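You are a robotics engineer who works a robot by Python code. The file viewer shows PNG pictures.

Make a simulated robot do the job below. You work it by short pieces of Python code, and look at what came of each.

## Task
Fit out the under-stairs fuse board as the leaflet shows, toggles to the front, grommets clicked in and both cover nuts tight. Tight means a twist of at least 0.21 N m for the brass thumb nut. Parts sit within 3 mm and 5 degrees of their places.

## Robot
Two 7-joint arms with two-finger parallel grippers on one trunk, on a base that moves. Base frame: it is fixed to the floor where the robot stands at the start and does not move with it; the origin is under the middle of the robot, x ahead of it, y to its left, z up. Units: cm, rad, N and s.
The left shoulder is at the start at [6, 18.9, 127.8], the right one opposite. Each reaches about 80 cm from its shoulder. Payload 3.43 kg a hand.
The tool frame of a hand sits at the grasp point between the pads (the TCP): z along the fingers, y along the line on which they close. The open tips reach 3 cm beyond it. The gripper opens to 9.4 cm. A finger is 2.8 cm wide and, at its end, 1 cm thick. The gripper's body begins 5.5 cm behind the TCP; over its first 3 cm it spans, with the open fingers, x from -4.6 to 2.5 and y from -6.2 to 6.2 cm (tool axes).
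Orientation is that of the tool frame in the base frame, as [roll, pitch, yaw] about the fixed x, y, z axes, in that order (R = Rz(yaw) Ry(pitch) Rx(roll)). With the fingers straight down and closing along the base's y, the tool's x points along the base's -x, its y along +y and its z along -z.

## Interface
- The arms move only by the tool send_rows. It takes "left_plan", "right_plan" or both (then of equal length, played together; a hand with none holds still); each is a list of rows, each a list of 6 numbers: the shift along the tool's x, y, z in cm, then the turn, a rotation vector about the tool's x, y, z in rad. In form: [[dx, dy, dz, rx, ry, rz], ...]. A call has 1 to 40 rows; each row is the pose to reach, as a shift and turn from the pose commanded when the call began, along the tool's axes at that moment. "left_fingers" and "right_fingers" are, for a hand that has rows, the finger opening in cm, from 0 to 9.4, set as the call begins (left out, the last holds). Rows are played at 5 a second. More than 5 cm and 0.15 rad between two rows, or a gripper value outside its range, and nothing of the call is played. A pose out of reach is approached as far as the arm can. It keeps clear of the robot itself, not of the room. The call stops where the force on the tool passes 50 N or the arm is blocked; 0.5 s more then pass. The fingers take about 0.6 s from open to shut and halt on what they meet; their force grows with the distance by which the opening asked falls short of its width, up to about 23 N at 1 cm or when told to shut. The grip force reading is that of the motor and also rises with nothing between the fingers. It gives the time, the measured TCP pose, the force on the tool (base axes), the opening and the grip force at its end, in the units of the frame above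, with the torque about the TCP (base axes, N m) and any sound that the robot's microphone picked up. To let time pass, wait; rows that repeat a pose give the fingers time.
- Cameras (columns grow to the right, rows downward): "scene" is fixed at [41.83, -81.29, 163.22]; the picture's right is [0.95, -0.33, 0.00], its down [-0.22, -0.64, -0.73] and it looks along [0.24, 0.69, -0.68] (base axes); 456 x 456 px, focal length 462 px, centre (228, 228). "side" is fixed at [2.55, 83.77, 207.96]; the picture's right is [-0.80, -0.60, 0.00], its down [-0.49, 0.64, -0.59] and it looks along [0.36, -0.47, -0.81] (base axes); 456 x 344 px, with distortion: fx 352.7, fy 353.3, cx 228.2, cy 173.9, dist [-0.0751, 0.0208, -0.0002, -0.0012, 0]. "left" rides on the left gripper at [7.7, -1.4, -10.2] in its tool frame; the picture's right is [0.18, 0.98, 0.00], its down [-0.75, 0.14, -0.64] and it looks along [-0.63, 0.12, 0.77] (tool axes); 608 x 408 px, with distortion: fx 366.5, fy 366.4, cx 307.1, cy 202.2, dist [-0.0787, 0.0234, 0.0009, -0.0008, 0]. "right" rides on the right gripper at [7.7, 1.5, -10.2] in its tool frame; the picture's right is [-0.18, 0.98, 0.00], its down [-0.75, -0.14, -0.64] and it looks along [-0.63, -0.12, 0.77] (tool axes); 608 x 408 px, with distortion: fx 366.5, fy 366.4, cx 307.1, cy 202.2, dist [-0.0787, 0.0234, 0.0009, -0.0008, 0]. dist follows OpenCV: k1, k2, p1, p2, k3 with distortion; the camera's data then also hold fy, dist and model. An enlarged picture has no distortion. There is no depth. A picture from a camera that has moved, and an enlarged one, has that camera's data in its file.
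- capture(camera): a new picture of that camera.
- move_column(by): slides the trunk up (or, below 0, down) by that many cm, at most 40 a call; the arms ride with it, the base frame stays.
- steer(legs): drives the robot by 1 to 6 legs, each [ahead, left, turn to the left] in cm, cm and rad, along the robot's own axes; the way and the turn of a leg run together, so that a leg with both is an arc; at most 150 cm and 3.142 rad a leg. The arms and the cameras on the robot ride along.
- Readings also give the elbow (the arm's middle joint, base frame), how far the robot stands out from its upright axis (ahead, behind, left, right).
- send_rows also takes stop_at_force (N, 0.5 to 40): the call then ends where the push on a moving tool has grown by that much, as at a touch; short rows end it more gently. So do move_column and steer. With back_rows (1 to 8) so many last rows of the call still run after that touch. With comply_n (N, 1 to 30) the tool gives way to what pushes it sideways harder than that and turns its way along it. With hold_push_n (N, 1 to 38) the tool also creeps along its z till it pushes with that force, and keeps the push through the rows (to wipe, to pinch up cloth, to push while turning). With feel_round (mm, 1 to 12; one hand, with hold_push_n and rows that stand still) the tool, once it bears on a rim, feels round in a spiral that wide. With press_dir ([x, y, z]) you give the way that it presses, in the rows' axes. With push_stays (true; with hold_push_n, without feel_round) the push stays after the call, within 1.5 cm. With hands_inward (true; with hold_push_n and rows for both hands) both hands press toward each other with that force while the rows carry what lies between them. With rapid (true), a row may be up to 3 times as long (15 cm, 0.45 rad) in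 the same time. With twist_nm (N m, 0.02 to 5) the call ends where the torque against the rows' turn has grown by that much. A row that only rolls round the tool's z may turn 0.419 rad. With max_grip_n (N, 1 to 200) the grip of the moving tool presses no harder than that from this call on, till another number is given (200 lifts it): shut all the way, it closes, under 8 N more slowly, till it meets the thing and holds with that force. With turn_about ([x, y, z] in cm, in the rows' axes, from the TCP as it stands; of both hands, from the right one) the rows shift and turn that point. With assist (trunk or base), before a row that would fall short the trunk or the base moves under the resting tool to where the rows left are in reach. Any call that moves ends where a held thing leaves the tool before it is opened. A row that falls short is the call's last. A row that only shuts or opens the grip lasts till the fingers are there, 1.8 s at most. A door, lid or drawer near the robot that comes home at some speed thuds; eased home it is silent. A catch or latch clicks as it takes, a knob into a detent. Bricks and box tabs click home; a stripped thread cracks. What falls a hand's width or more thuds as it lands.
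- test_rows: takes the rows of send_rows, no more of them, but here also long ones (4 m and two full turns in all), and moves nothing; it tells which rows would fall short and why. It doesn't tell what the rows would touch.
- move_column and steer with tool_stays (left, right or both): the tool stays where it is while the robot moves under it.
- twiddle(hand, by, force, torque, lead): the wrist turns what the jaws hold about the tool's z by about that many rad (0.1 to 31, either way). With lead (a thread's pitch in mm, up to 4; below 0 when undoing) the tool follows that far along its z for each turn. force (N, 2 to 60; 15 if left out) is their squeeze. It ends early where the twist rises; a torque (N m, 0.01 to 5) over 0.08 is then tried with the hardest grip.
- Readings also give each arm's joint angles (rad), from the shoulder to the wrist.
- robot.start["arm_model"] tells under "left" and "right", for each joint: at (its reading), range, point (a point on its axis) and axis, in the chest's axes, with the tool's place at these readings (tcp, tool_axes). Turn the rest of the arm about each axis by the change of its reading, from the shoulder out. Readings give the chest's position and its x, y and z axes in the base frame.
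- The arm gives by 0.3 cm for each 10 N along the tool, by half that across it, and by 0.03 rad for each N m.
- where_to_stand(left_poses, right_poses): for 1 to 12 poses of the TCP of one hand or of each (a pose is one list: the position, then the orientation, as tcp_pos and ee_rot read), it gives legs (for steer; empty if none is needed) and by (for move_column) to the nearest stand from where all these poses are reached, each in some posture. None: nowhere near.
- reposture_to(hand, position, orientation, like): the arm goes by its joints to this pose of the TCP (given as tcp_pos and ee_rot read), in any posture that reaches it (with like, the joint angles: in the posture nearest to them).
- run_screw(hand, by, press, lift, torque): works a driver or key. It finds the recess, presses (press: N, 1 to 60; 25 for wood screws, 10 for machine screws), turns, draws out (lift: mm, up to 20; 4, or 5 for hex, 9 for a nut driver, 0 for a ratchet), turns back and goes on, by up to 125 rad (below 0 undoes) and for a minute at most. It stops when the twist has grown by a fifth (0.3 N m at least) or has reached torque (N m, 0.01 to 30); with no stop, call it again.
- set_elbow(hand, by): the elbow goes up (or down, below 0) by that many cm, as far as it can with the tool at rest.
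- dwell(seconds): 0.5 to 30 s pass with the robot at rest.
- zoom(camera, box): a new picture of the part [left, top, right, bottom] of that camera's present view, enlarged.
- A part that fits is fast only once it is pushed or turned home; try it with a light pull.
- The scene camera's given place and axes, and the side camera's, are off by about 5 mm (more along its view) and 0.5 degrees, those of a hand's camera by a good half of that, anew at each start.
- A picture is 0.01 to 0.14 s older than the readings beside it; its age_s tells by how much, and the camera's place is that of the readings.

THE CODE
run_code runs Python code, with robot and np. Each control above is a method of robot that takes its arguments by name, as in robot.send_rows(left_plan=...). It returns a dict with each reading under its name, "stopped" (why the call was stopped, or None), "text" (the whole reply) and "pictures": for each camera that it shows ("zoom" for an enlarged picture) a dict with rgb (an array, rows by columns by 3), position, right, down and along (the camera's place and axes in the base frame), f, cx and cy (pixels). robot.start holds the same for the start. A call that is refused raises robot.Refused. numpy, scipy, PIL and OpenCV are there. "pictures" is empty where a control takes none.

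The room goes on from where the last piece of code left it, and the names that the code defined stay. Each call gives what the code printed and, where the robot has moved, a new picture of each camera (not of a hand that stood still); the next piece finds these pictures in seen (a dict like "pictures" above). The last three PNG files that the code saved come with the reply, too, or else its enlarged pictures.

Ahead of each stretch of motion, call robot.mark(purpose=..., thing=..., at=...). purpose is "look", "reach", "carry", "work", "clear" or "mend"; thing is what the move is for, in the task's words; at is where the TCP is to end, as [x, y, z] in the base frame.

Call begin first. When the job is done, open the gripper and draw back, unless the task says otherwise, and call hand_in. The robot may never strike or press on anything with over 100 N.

Request:
begin()

```text
The code runs in /workdir/runs/start0.
time: 0.0
left_tcp_pos: [36.14, 28.26, 117.5]
left_ee_rot: [3.14, -0.002, -3.141]
left_contact_force: [-0.7, 0.4, -0.6]
left_wrist_torque: [-0.04, 0.01, -0.01]
left_width: 9.39
left_finger_force: 0.0
left_joint angles: [0.298, 0.169, 0.209, 2.086, 0.0, 0.677, -0.298]
left_elbow: [17.3, 22.27, 156.86]
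right_tcp_pos: [27.85, -6.54, 114.88]
right_ee_rot: [3.141, 0.001, -3.141]
right_contact_force: [0.1, 0.1, 0.9]
right_wrist_torque: [-0.01, 0.0, 0.02]
right_width: 9.39
right_finger_force: 0.1
right_joint angles: [-0.513, 0.016, 0.332, 2.29, 0.0, 0.503, 0.515]
right_elbow: [13.87, -14.55, 157.66]
trunk travel left (down, up): [-85.0, 14.0]
robot x, y, heading: [-0.52, -0.23, -0.002]
stands out: [41.2, 23.0, 34.4, 27.7]
chest position: [0.03, 0.08, 127.83]
chest axes: [[1.0, 0.0, -0.0008], [0.0, 1.0, -0.0005], [0.0008, 0.0005, 1.0]]
at 0 s; pictures: scene, right, left, side
```

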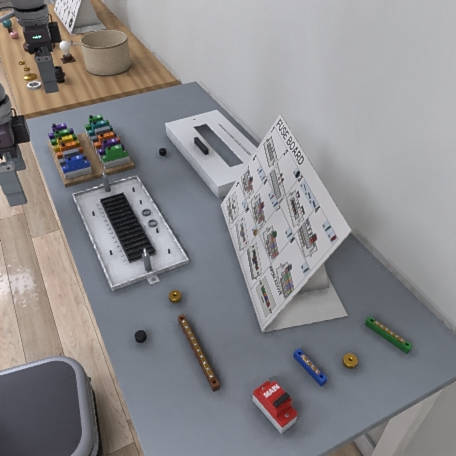

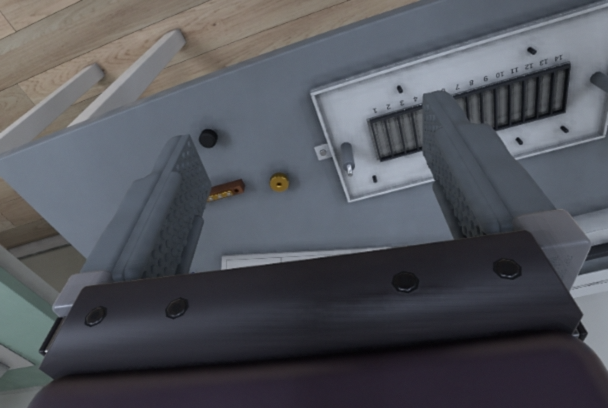

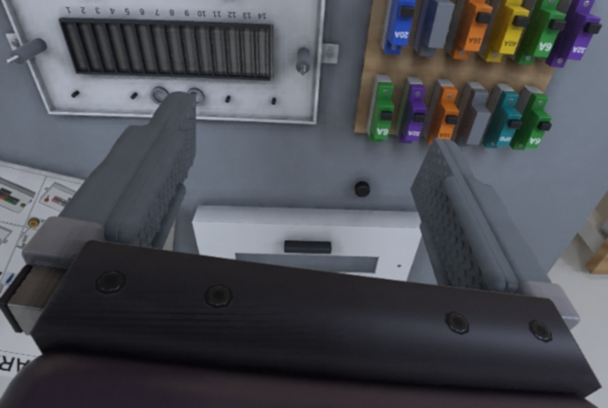

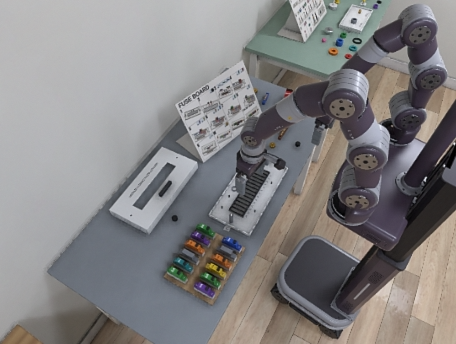

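```python
from PIL import Image
import cv2, json
print(robot.start.keys())
def Z(cam, box, name=None):
    r = robot.zoom(camera=cam, box=box)
    p = r['pictures']['zoom']
    if name: Image.fromarray(p['rgb']).save(name)
    return p
p=Z('side',[170,55,270,165],'a.png'); print(p['rgb'].shape, {k:v for k,v in p.items() if k!='rgb'})
p=Z('scene',[210,110,360,340],'b.png')
print(robot.start['arm_model'])
```

```text
dict_keys(['stopped', 'text', 'time', 'left_tcp_pos', 'left_ee_rot', 'left_contact_force', 'left_wrist_torque', 'left_width', 'left_finger_force', 'left_joint angles', 'left_elbow', 'right_tcp_pos', 'right_ee_rot', 'right_contact_force', 'right_wrist_torque', 'right_width', 'right_finger_force', 'right_joint angles', 'right_elbow', 'trunk travel left (down, up)', 'robot x, y, heading', 'stands out', 'chest position', 'chest axes', 'pictures', 'arm_model'])
(347, 456, 3) {'position': array([  2.55,  83.77, 207.96]), 'right': array([-0.7964, -0.6048,  0.    ]), 'down': array([-0.4892,  0.6442, -0.5879]), 'along': array([ 0.3556, -0.4682, -0.8089]), 'f': 1102.5, 'cx': 253.7, 'cy': 374.4, 'age_s': 0.114}
{'left': {'at': [0.29863, 0.1686, 0.20979, 2.08567, 0.0, 0.67754, -0.29863], 'range': [[-2.25147, 2.25147], [-0.31416, 2.70526], [-0.45379, 1.65806], [0.03491, 2.56563], [-2.86234, 2.86234], [-2.00713, 0.95993], [-3.00197, 3.00197]], 'point': [[5.9, 18.82, -9.94], [5.89, 18.81, 0.06], [8.42, 19.59, 15.71], [17.1, 22.25, 29.19], [24.87, 24.65, 24.63], [35.9, 28.05, 10.31], [35.91, 28.05, 3.31]], 'axis': [[-0.0008, -0.0005, 1.0], [-0.2941, 0.9558, 0.0003], [-0.2941, 0.9558, 0.0003], [-0.2941, 0.9558, 0.0003], [-0.5998, -0.1848, 0.7785], [-0.2941, 0.9558, 0.0003], [-0.0008, -0.0005, 1.0]], 'slides': [False, False, False, False, False, False, False], 'tcp': [35.92, 28.06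, -10.19], 'tool_axes': [[-1.0, 0.0, -0.0008], [0.0, 1.0, 0.0005], [0.0008, 0.0005, -1.0]]}, 'right': {'at': [-0.51365, 0.01623, 0.33214, 2.28987, -0.00052, 0.50335, 0.51417], 'range': [[-2.25147, 2.25147], [-0.31416, 2.70526], [-0.45379, 1.65806], [0.03491, 2.56563], [-2.86234, 2.86234], [-2.00713, 0.95993], [-3.00197, 3.00197]], 'point': [[5.9, -18.95, -9.97], [5.89, -18.95, 0.03], [6.1, -18.84, 15.91], [13.65, -14.58, 29.66], [19.94, -11.03, 23.75], [27.68, -6.66, 7.65], [27.68, -6.66, 0.65]], 'axis': [[0.0008, 0.0005, -1.0], [-0.4914, 0.8709, 0.0001], [-0.4914, 0.8709, 0.0001], [-0.4914, 0.8709, 0.0001], [0.4208, 0.2375, -0.8755], [-0.4919, 0.8707, -0.0002], [0.001, 0.0003, -1.0]], 'slides': [False, False, False, False, False, False, False], 'tcp': [27.7, -6.66, -12.85], 'tool_axes': [[-1.0, 0.0, -0.001], [0.0, 1.0, 0.0003], [0.001, 0.0003, -1.0]]}}
at 0 s; pictures: a.png, b.png
```

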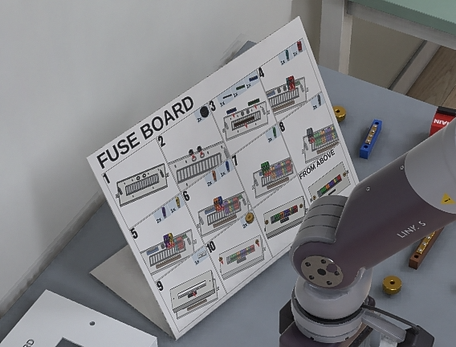

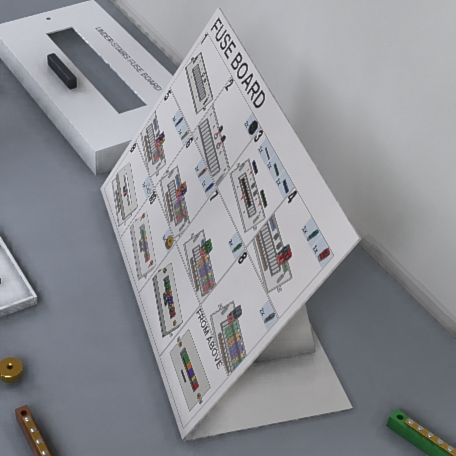

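```python
def zz(cam, box, name, s=2):
    p=Z(cam,box)
    im=Image.fromarray(p['rgb']); im=im.resize((im.width*s,im.height*s),Image.LANCZOS); im.save(name); return p
p=zz('side',[176,80,252,137],'a.png');print(p['f'],p['rgb'].shape)
p=zz('side',[182,108,258,165],'b.png')
p=zz('side',[195,62,271,119],'c.png')
```

```text
2103.1 (347, 456, 3)
at 0 s; pictures: a.png, b.png, c.png
```

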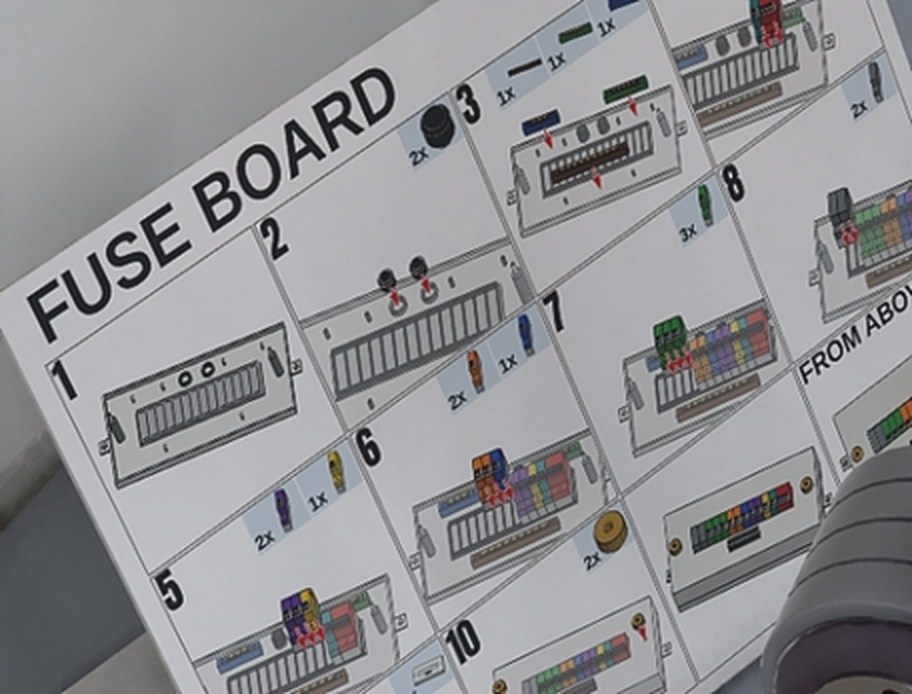

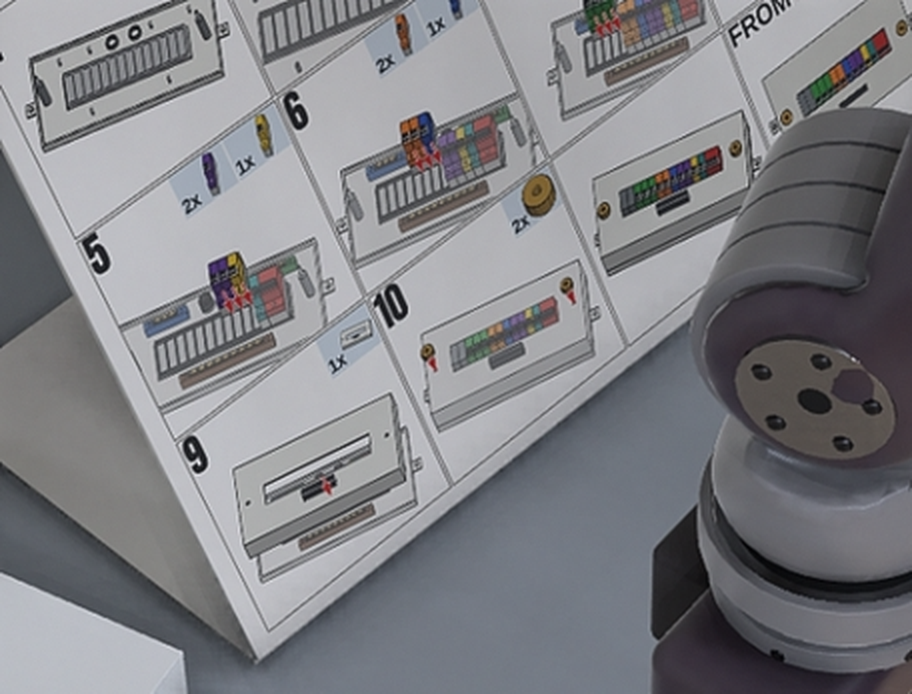

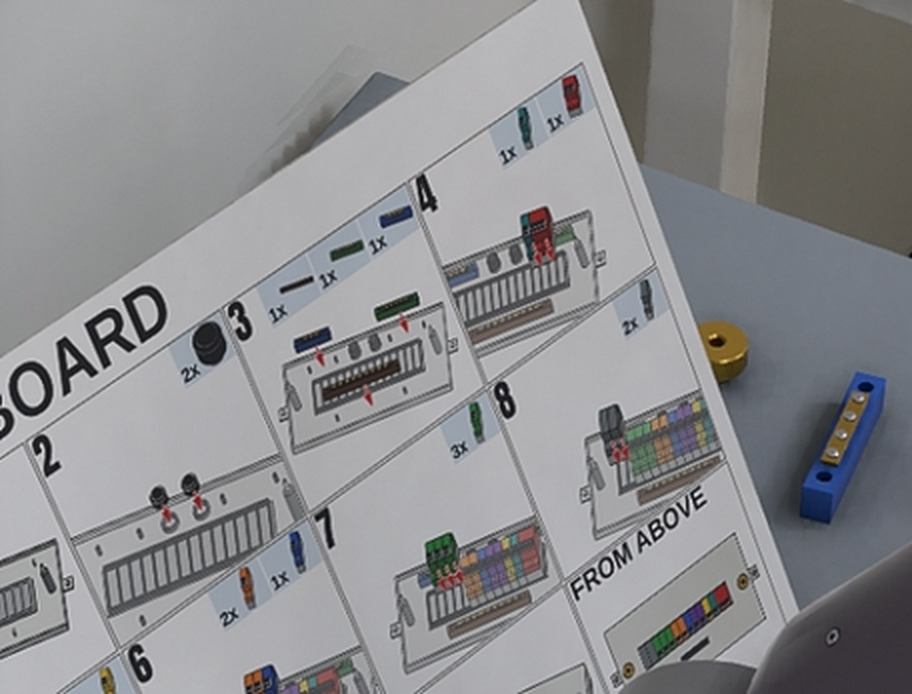

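```python
p=zz('scene',[243,250,319,326],'a.png');print(p['f'],p['rgb'].shape)
p=zz('scene',[265,170,341,246],'b.png')
p=zz('scene',[225,180,301,256],'c.png')
```

```text
2772.5 (456, 456, 3)
at 0 s; pictures: a.png, b.png, c.png
```

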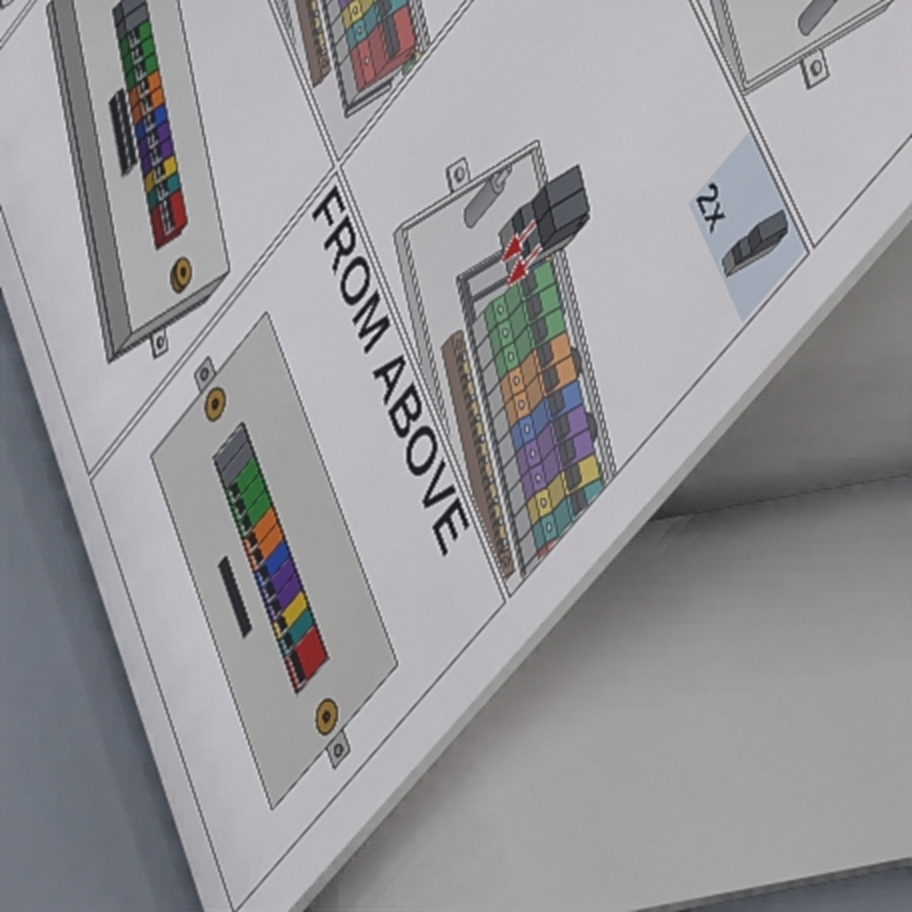

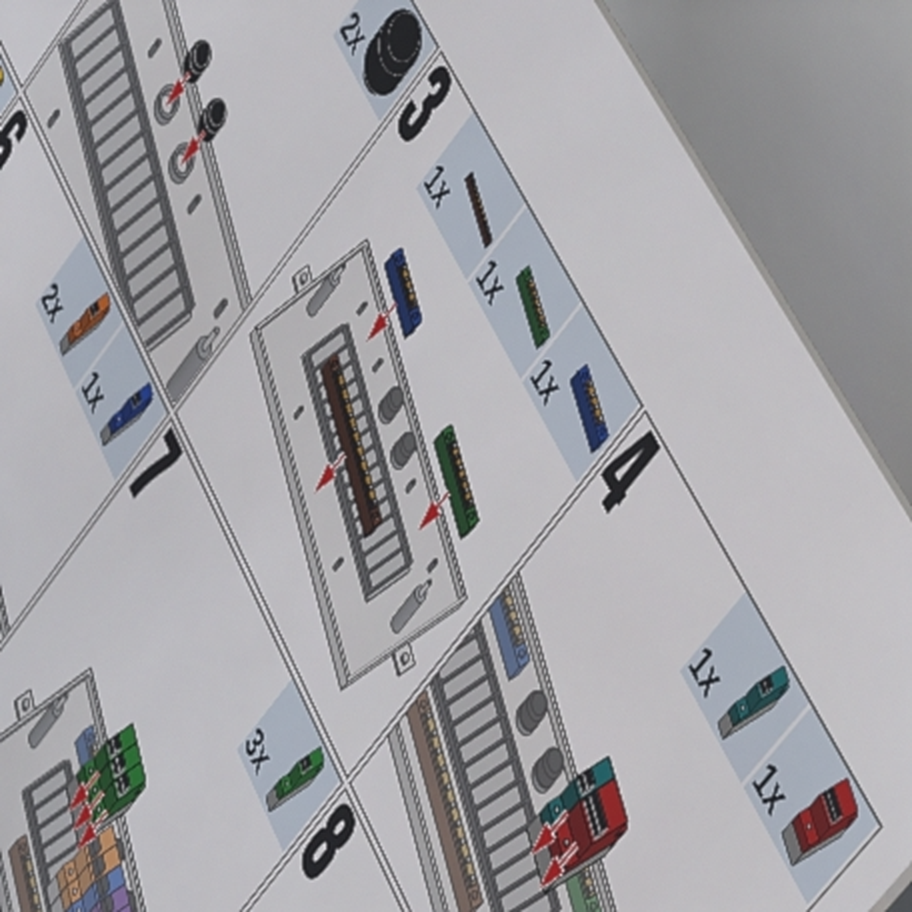

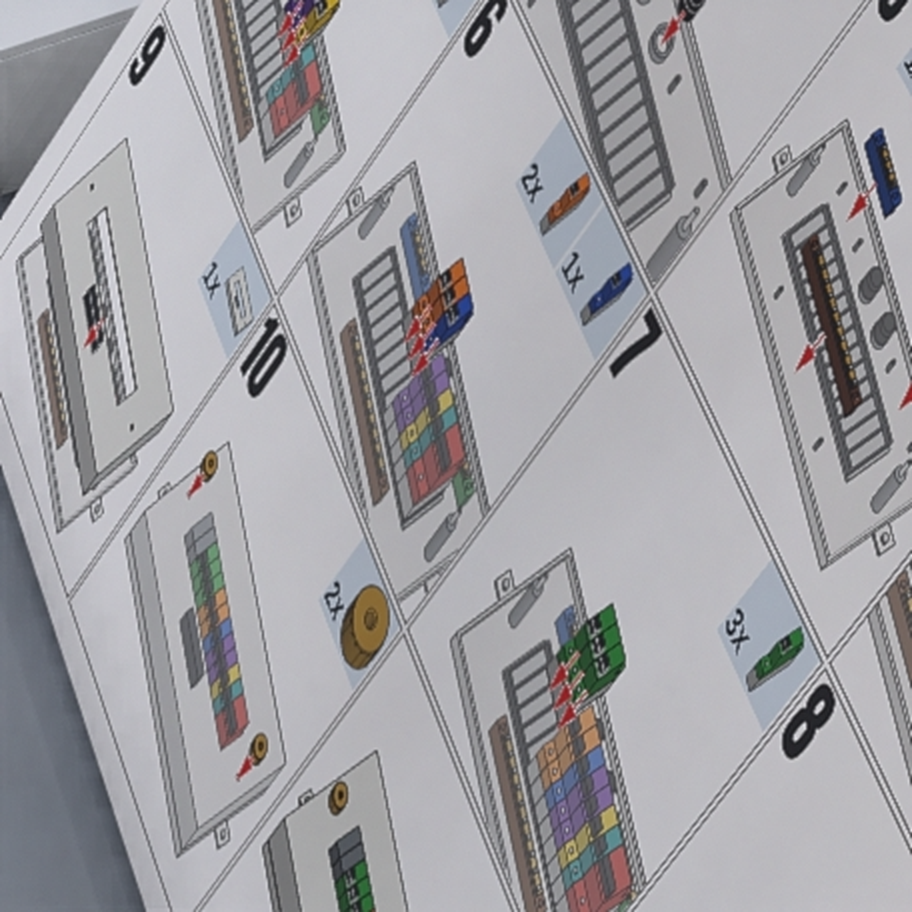

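```python
p=zz('scene',[65,168,195,298],'a.png')
p=zz('scene',[40,105,136,195],'b.png')
p=zz('scene',[240,305,420,440],'c.png')
```

```text
at 0 s; pictures: a.png, b.png, c.png
```

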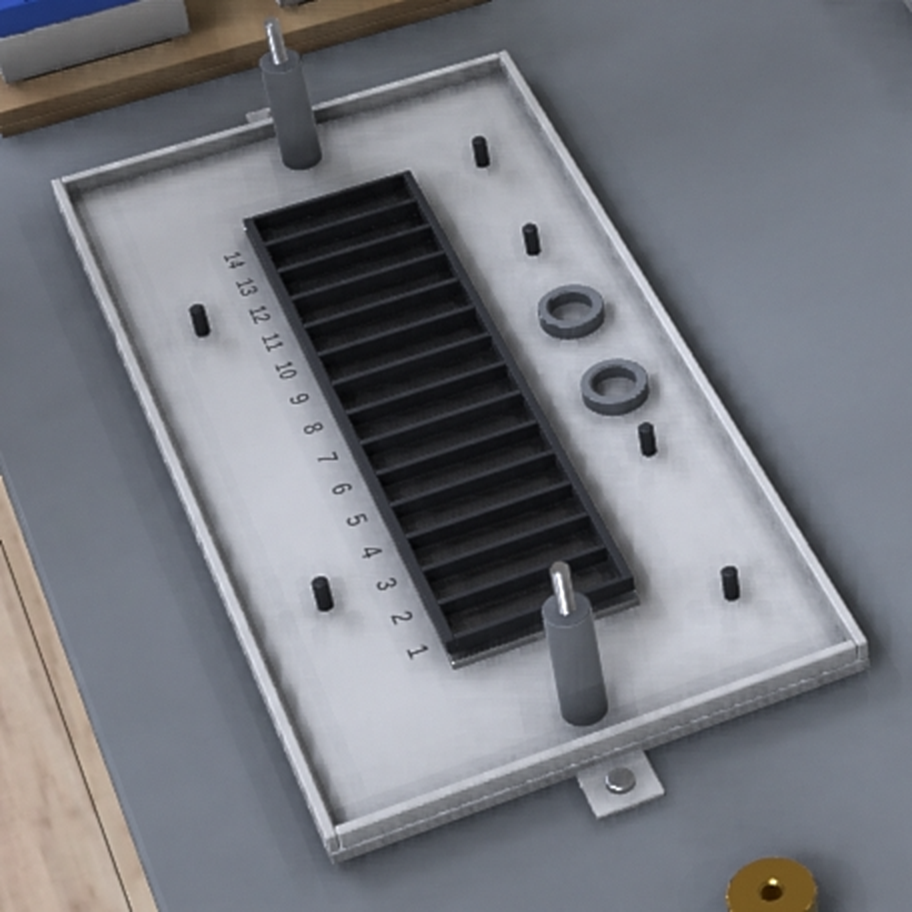

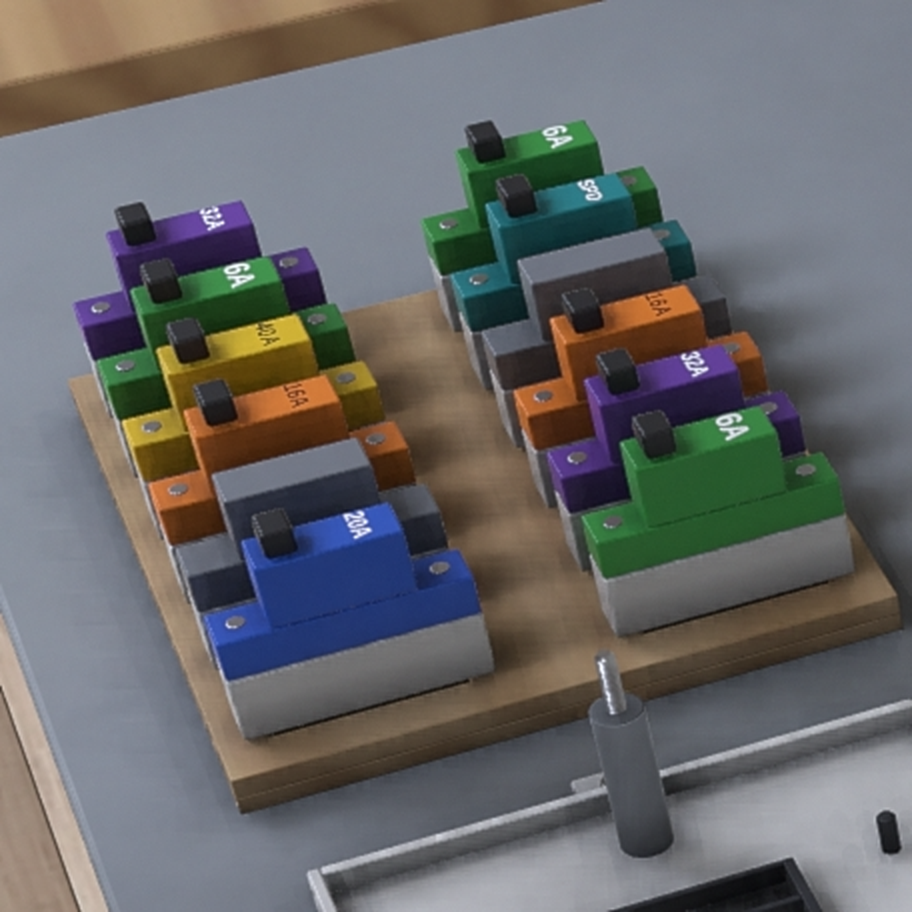

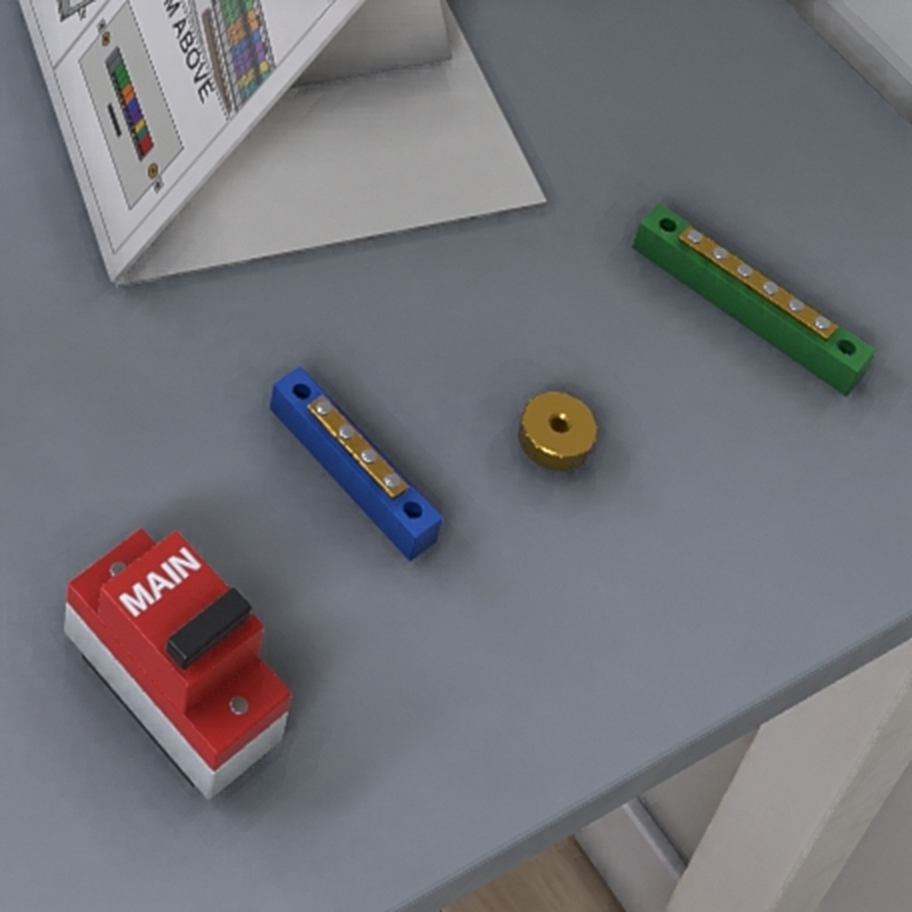

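```python
p=zz('left',[0,0,340,150],'a.png');print(p['f'],p['rgb'].shape,{k:v for k,v in p.items() if k!='rgb'})
p=zz('left',[340,0,608,200],'b.png')
p=zz('right',[290,0,608,220],'c.png')
for c in ['left','right','scene','side']:
    print({k:v for k,v in robot.start['pictures'][c].items() if k!='rgb'})
```

```text
619.3 (410, 608, 3) {'position': array([ 28.47,  26.6 , 127.71]), 'right': array([-1.847e-01,  9.828e-01,  2.000e-04]), 'down': array([0.7545, 0.1417, 0.6409]), 'along': array([ 0.6299,  0.1185, -0.7676]), 'f': 619.3, 'cx': 550.7, 'cy': 371.5, 'age_s': 0.036}
{'position': array([ 28.47,  26.6 , 127.71]), 'right': array([-1.847e-01,  9.828e-01,  2.000e-04]), 'down': array([0.7545, 0.1417, 0.6409]), 'along': array([ 0.6299,  0.1185, -0.7676]), 'f': 366.5, 'cx': 307.1, 'cy': 202.2, 'fy': 366.4, 'dist': array([-0.0787,  0.0234,  0.0009, -0.0008,  0.    ]), 'model': 'radial', 'age_s': 0.036}
{'position': array([ 20.16,  -5.18, 124.99]), 'right': array([ 1.851e-01,  9.827e-01, -5.000e-04]), 'down': array([ 0.7543, -0.1417,  0.641 ]), 'along': array([ 0.6299, -0.1191, -0.7675]), 'f': 366.5, 'cx': 307.1, 'cy': 202.2, 'fy': 366.4, 'dist': array([-0.0787,  0.0234,  0.0009, -0.0008,  0.    ]), 'model': 'radial', 'age_s': 0.043}
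{'position': array([ 41.83, -81.29, 163.22]), 'right': array([ 0.9456, -0.3254,  0.    ]), 'down': array([-0.2209, -0.6418, -0.7343]), 'along': array([ 0.239 ,  0.6944, -0.6788]), 'f': 462.1, 'cx': 228.0, 'cy': 228.0, 'age_s': 0.093}
{'position': array([  2.55,  83.77, 207.96]), 'right': array([-0.7964, -0.6048,  0.    ]), 'down': array([-0.4892,  0.6442, -0.5879]), 'along': array([ 0.3556, -0.4682, -0.8089]), 'f': 352.7, 'cx': 228.2, 'cy': 173.9, 'fy': 353.3, 'dist': array([-0.0751,  0.0208, -0.0002, -0.0012,  0.    ]), 'model': 'radial', 'age_s': 0.114}
at 0 s; pictures: a.png, b.png, c.png
```

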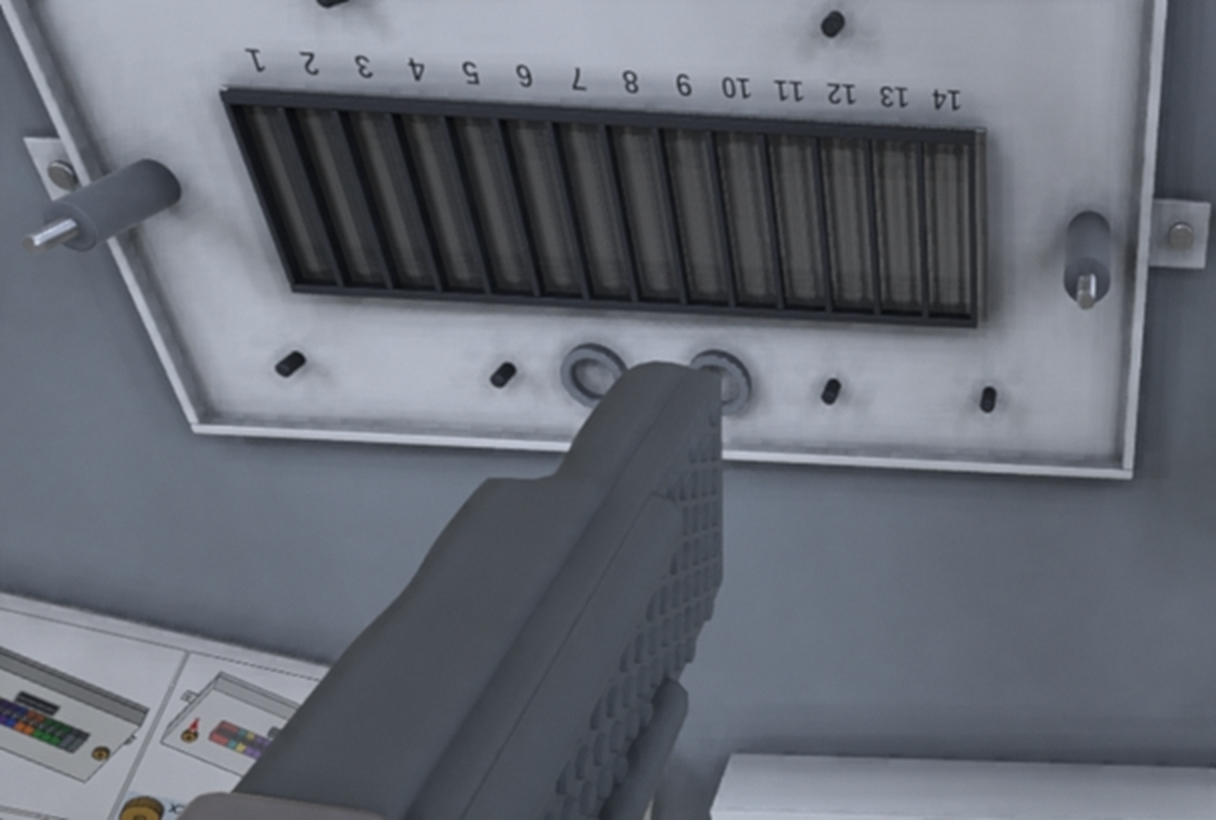

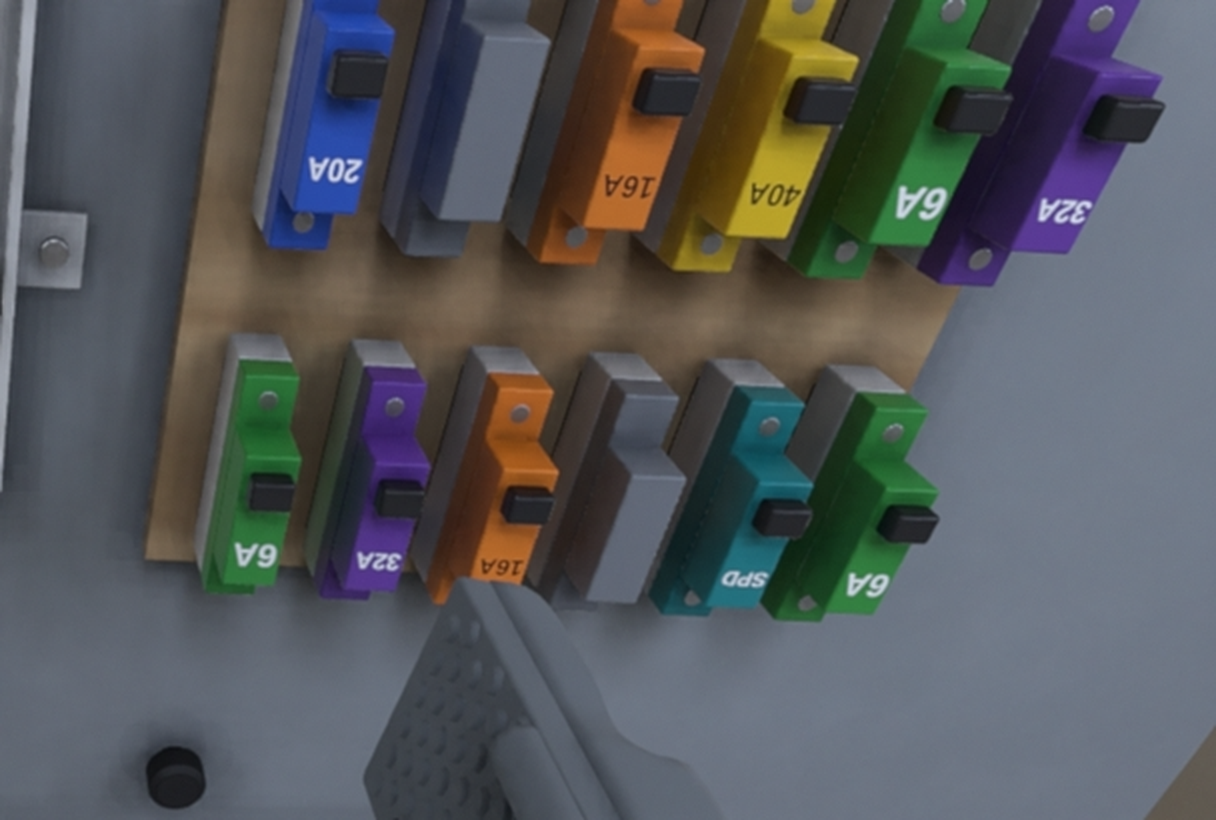

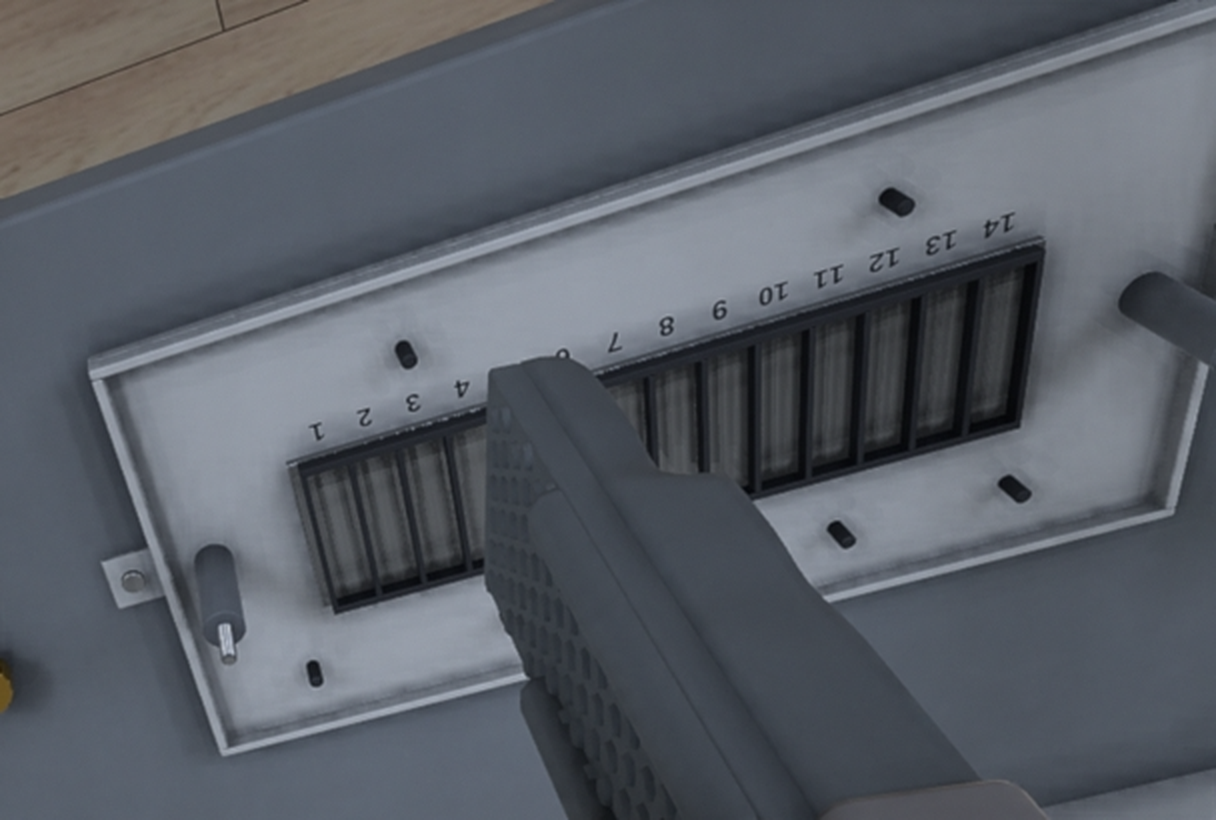

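```python
p=zz('scene',[150,100,270,220],'a.png')
p=zz('scene',[125,280,235,400],'b.png')
p=zz('side',[100,140,250,254],'c.png')
```

```text
at 0 s; pictures: a.png, b.png, c.png
```

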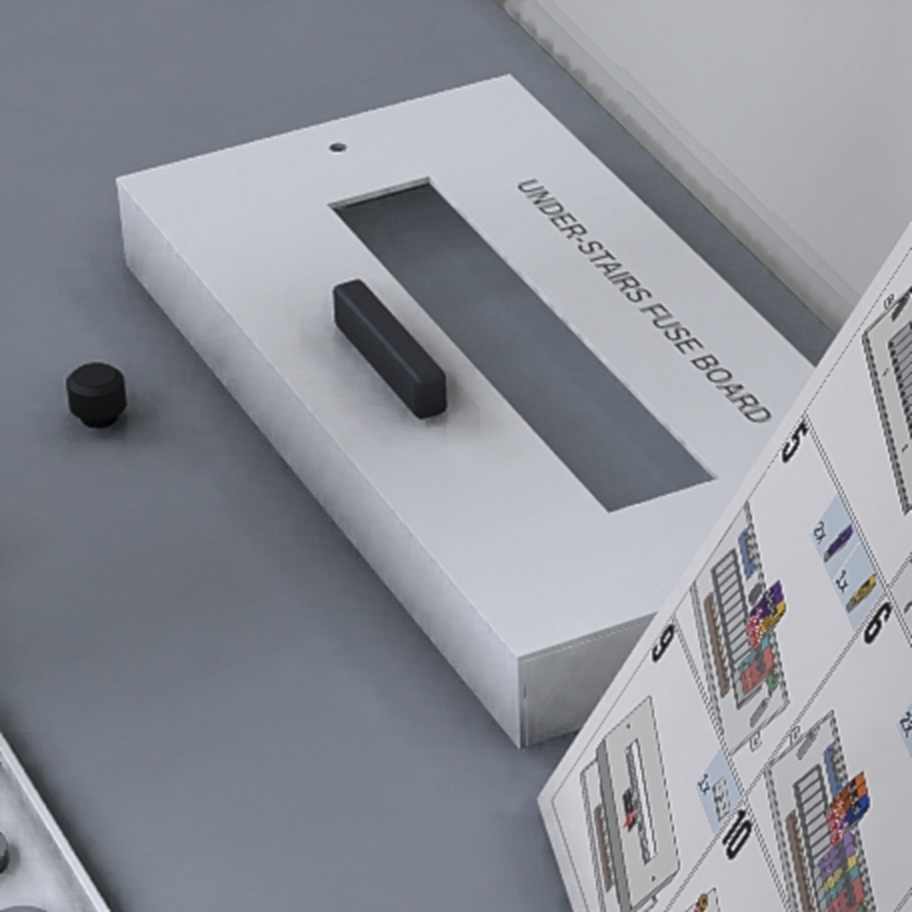

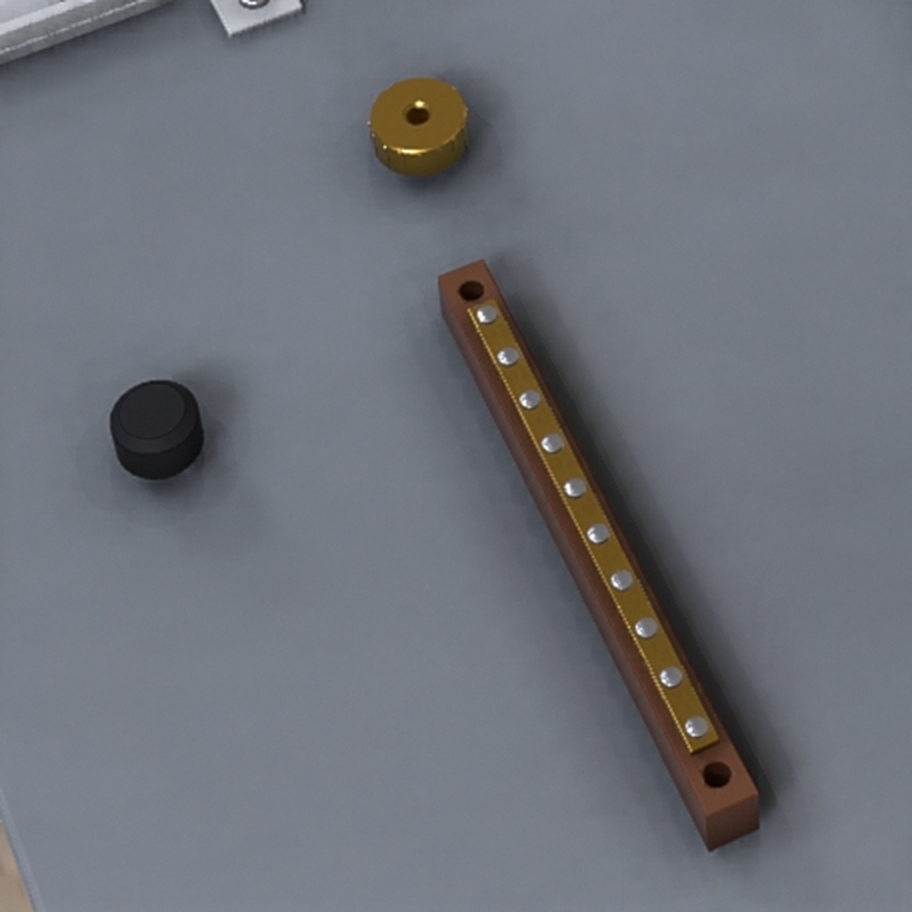

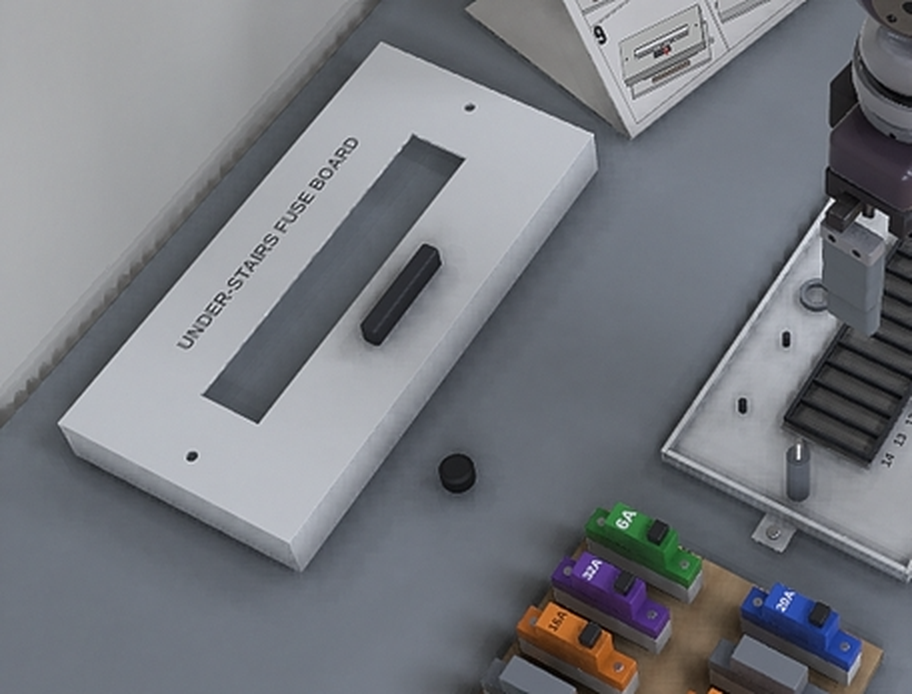

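```python
from scipy.spatial.transform import Rotation as Rot
from scipy.optimize import least_squares
np.set_printoptions(precision=2,suppress=True,linewidth=160)
P={}
state=dict(robot.start)
def poseof(h,s=None):
    s=s or state
    return np.array(s[h+'_tcp_pos'],float), Rot.from_euler('xyz',s[h+'_ee_rot']).as_matrix()
def zs(key,cam,box,save=None,s=2):
    r=robot.zoom(camera=cam,box=box); p=dict(r['pictures']['zoom']); p['cam']=cam; p['s']=s
    if cam in('left','right'): p['tool']=poseof(cam)
    P[key]=p
    if save:
        im=Image.fromarray(p['rgb']); im.resize((im.width*s,im.height*s),Image.LANCZOS).save(save)
    return p
CAL={c:np.zeros(6) for c in ['scene','side','left','right']}
def camof(p,cal=None):
    cal=(cal or CAL)[p['cam']]
    R=np.array([p['right'],p['down'],p['along']],float).T
    U,_,Vt=np.linalg.svd(R); R=U@Vt
    o=np.array(p['position'],float)+R@cal[:3]
    return o,R@Rot.from_rotvec(cal[3:]).as_matrix()
def ray(key,u,v,cal=None):
    p=P[key]; o,R=camof(p,cal); s=p['s']
    d=np.array([(u/s-p['cx'])/p['f'],(v/s-p['cy'])/p['f'],1]); d=R@d
    return o,d/np.linalg.norm(d)
def proj(key,X,cal=None):
    p=P[key]; o,R=camof(p,cal); q=(np.asarray(X,float)-o)@R
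    return np.stack([q[...,0]/q[...,2]*p['f']+p['cx'],q[...,1]/q[...,2]*p['f']+p['cy']],-1)*p['s']
def onz(key,u,v,z,cal=None):
    o,d=ray(key,u,v,cal); return o+d*(z-o[2])/d[2]
def tri(obs,cal=None):
    A=np.zeros((3,3));b=np.zeros(3);rs=[ray(*x,cal) for x in obs]
    for o,d in rs:
        M=np.eye(3)-np.outer(d,d);A+=M;b+=M@o
    X=np.linalg.solve(A,b)
    return X,np.array([np.linalg.norm(np.cross(X-o,d)) for o,d in rs])
zs('S1','scene',[65,168,195,298]);zs('S2','scene',[40,105,136,195]);zs('S3','scene',[240,305,420,440])
zs('S4','scene',[150,100,270,220]);zs('S5','scene',[125,280,235,400]);zs('D1','side',[100,140,250,254])
zs('L1','left',[0,0,340,150]);zs('L2','left',[340,0,608,200]);zs('R1','right',[290,0,608,220])
OBS={
'pinF+':[('S1',198,308),('L1',829,27),('R1',903,207)],
'pinF-':[('S1',320,581),('R1',408,359)],
'pinB4':[('S1',479,140),('L1',988,403),('R1',1022,493),('D1',742,402)],
'pinB3':[('S1',530,228),('L1',829,396),('R1',847,539),('D1',786,335)],
'pinB2':[('S1',646,427),('L1',498,379)],
'pinB1':[('S1',729,570),('L1',284,368),('R1',316,679)],
'stud+':[('S1',273,22),('L1',1086,301),('D1',799,443)],
'stud-':[('S1',559,567),('L1',30,242),('R1',228,657)],
'frF+':[('S1',245,221),('L1',977,135),('R1',1043,247)],
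'frB+':[('S1',410,171),('L1',976,325),('R1',1019,428)],
'frB-':[('S1',634,581),('L1',293,292),('R1',334,613)],
'frF-':[('S1',451,645),('L1',222,97),('R1',297,466)],
'rimB+':[('S1',504,52),('L1',1132,477),('R1',1174,514),('D1',661,452)],
'rimB-':[('S1',866,644),('L1',194,433),('R1',222,755)],
'rimF-':[('S1',333,848),('R1',90,375)],
'ring-':[('S1',615,380),('L1',594,377)],
'scr-':[('S1',620,778),('L1',60,176),('R1',133,582)],
}
for k,o in OBS.items(): print(k,*tri(o))
zs('R2','right',[130,90,370,250],'a.png')
zs('D2','side',[150,205,260,310],'b.png')
zs('L3','left',[170,160,440,300],'c.png')
```

```text
pinF+ [38.03 19.19 81.84] [0.44 0.2  0.5 ]
pinF- [40.2   2.89 82.19] [0.32 0.32]
pinB4 [49.96 25.87 81.92] [0.58 0.27 0.56 0.14]
pinB3 [50.82 19.71 81.9 ] [0.55 0.28 0.52 0.16]
pinB2 [52.69  7.36 81.89] [0.32 0.32]
pinB1 [53.78 -0.97 81.68] [0.52 0.24 0.38]
stud+ [43.08 28.76 87.91] [0.32 0.13 0.23]
stud- [47.74 -4.57 87.37] [0.43 0.24 0.32]
frF+ [40.44 24.32 81.49] [0.48 0.18 0.55]
frB+ [47.1  25.14 81.66] [0.5  0.21 0.48]
frB- [50.64 -0.07 81.47] [0.37 0.19 0.29]
frF- [43.99 -0.98 81.38] [0.4  0.12 0.4 ]
rimB+ [52.16 32.1  81.54] [0.51 0.24 0.52 0.16]
rimB- [57.56 -5.43 81.2 ] [0.41 0.18 0.28]
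rimF- [38.94 -8.23 81.17] [0.09 0.09]
ring- [52.21 10.85 81.37] [0.34 0.34]
scr- [48.27 -7.94 80.47] [0.37 0.22 0.25]
at 0 s; pictures: a.png, b.png, c.png
```

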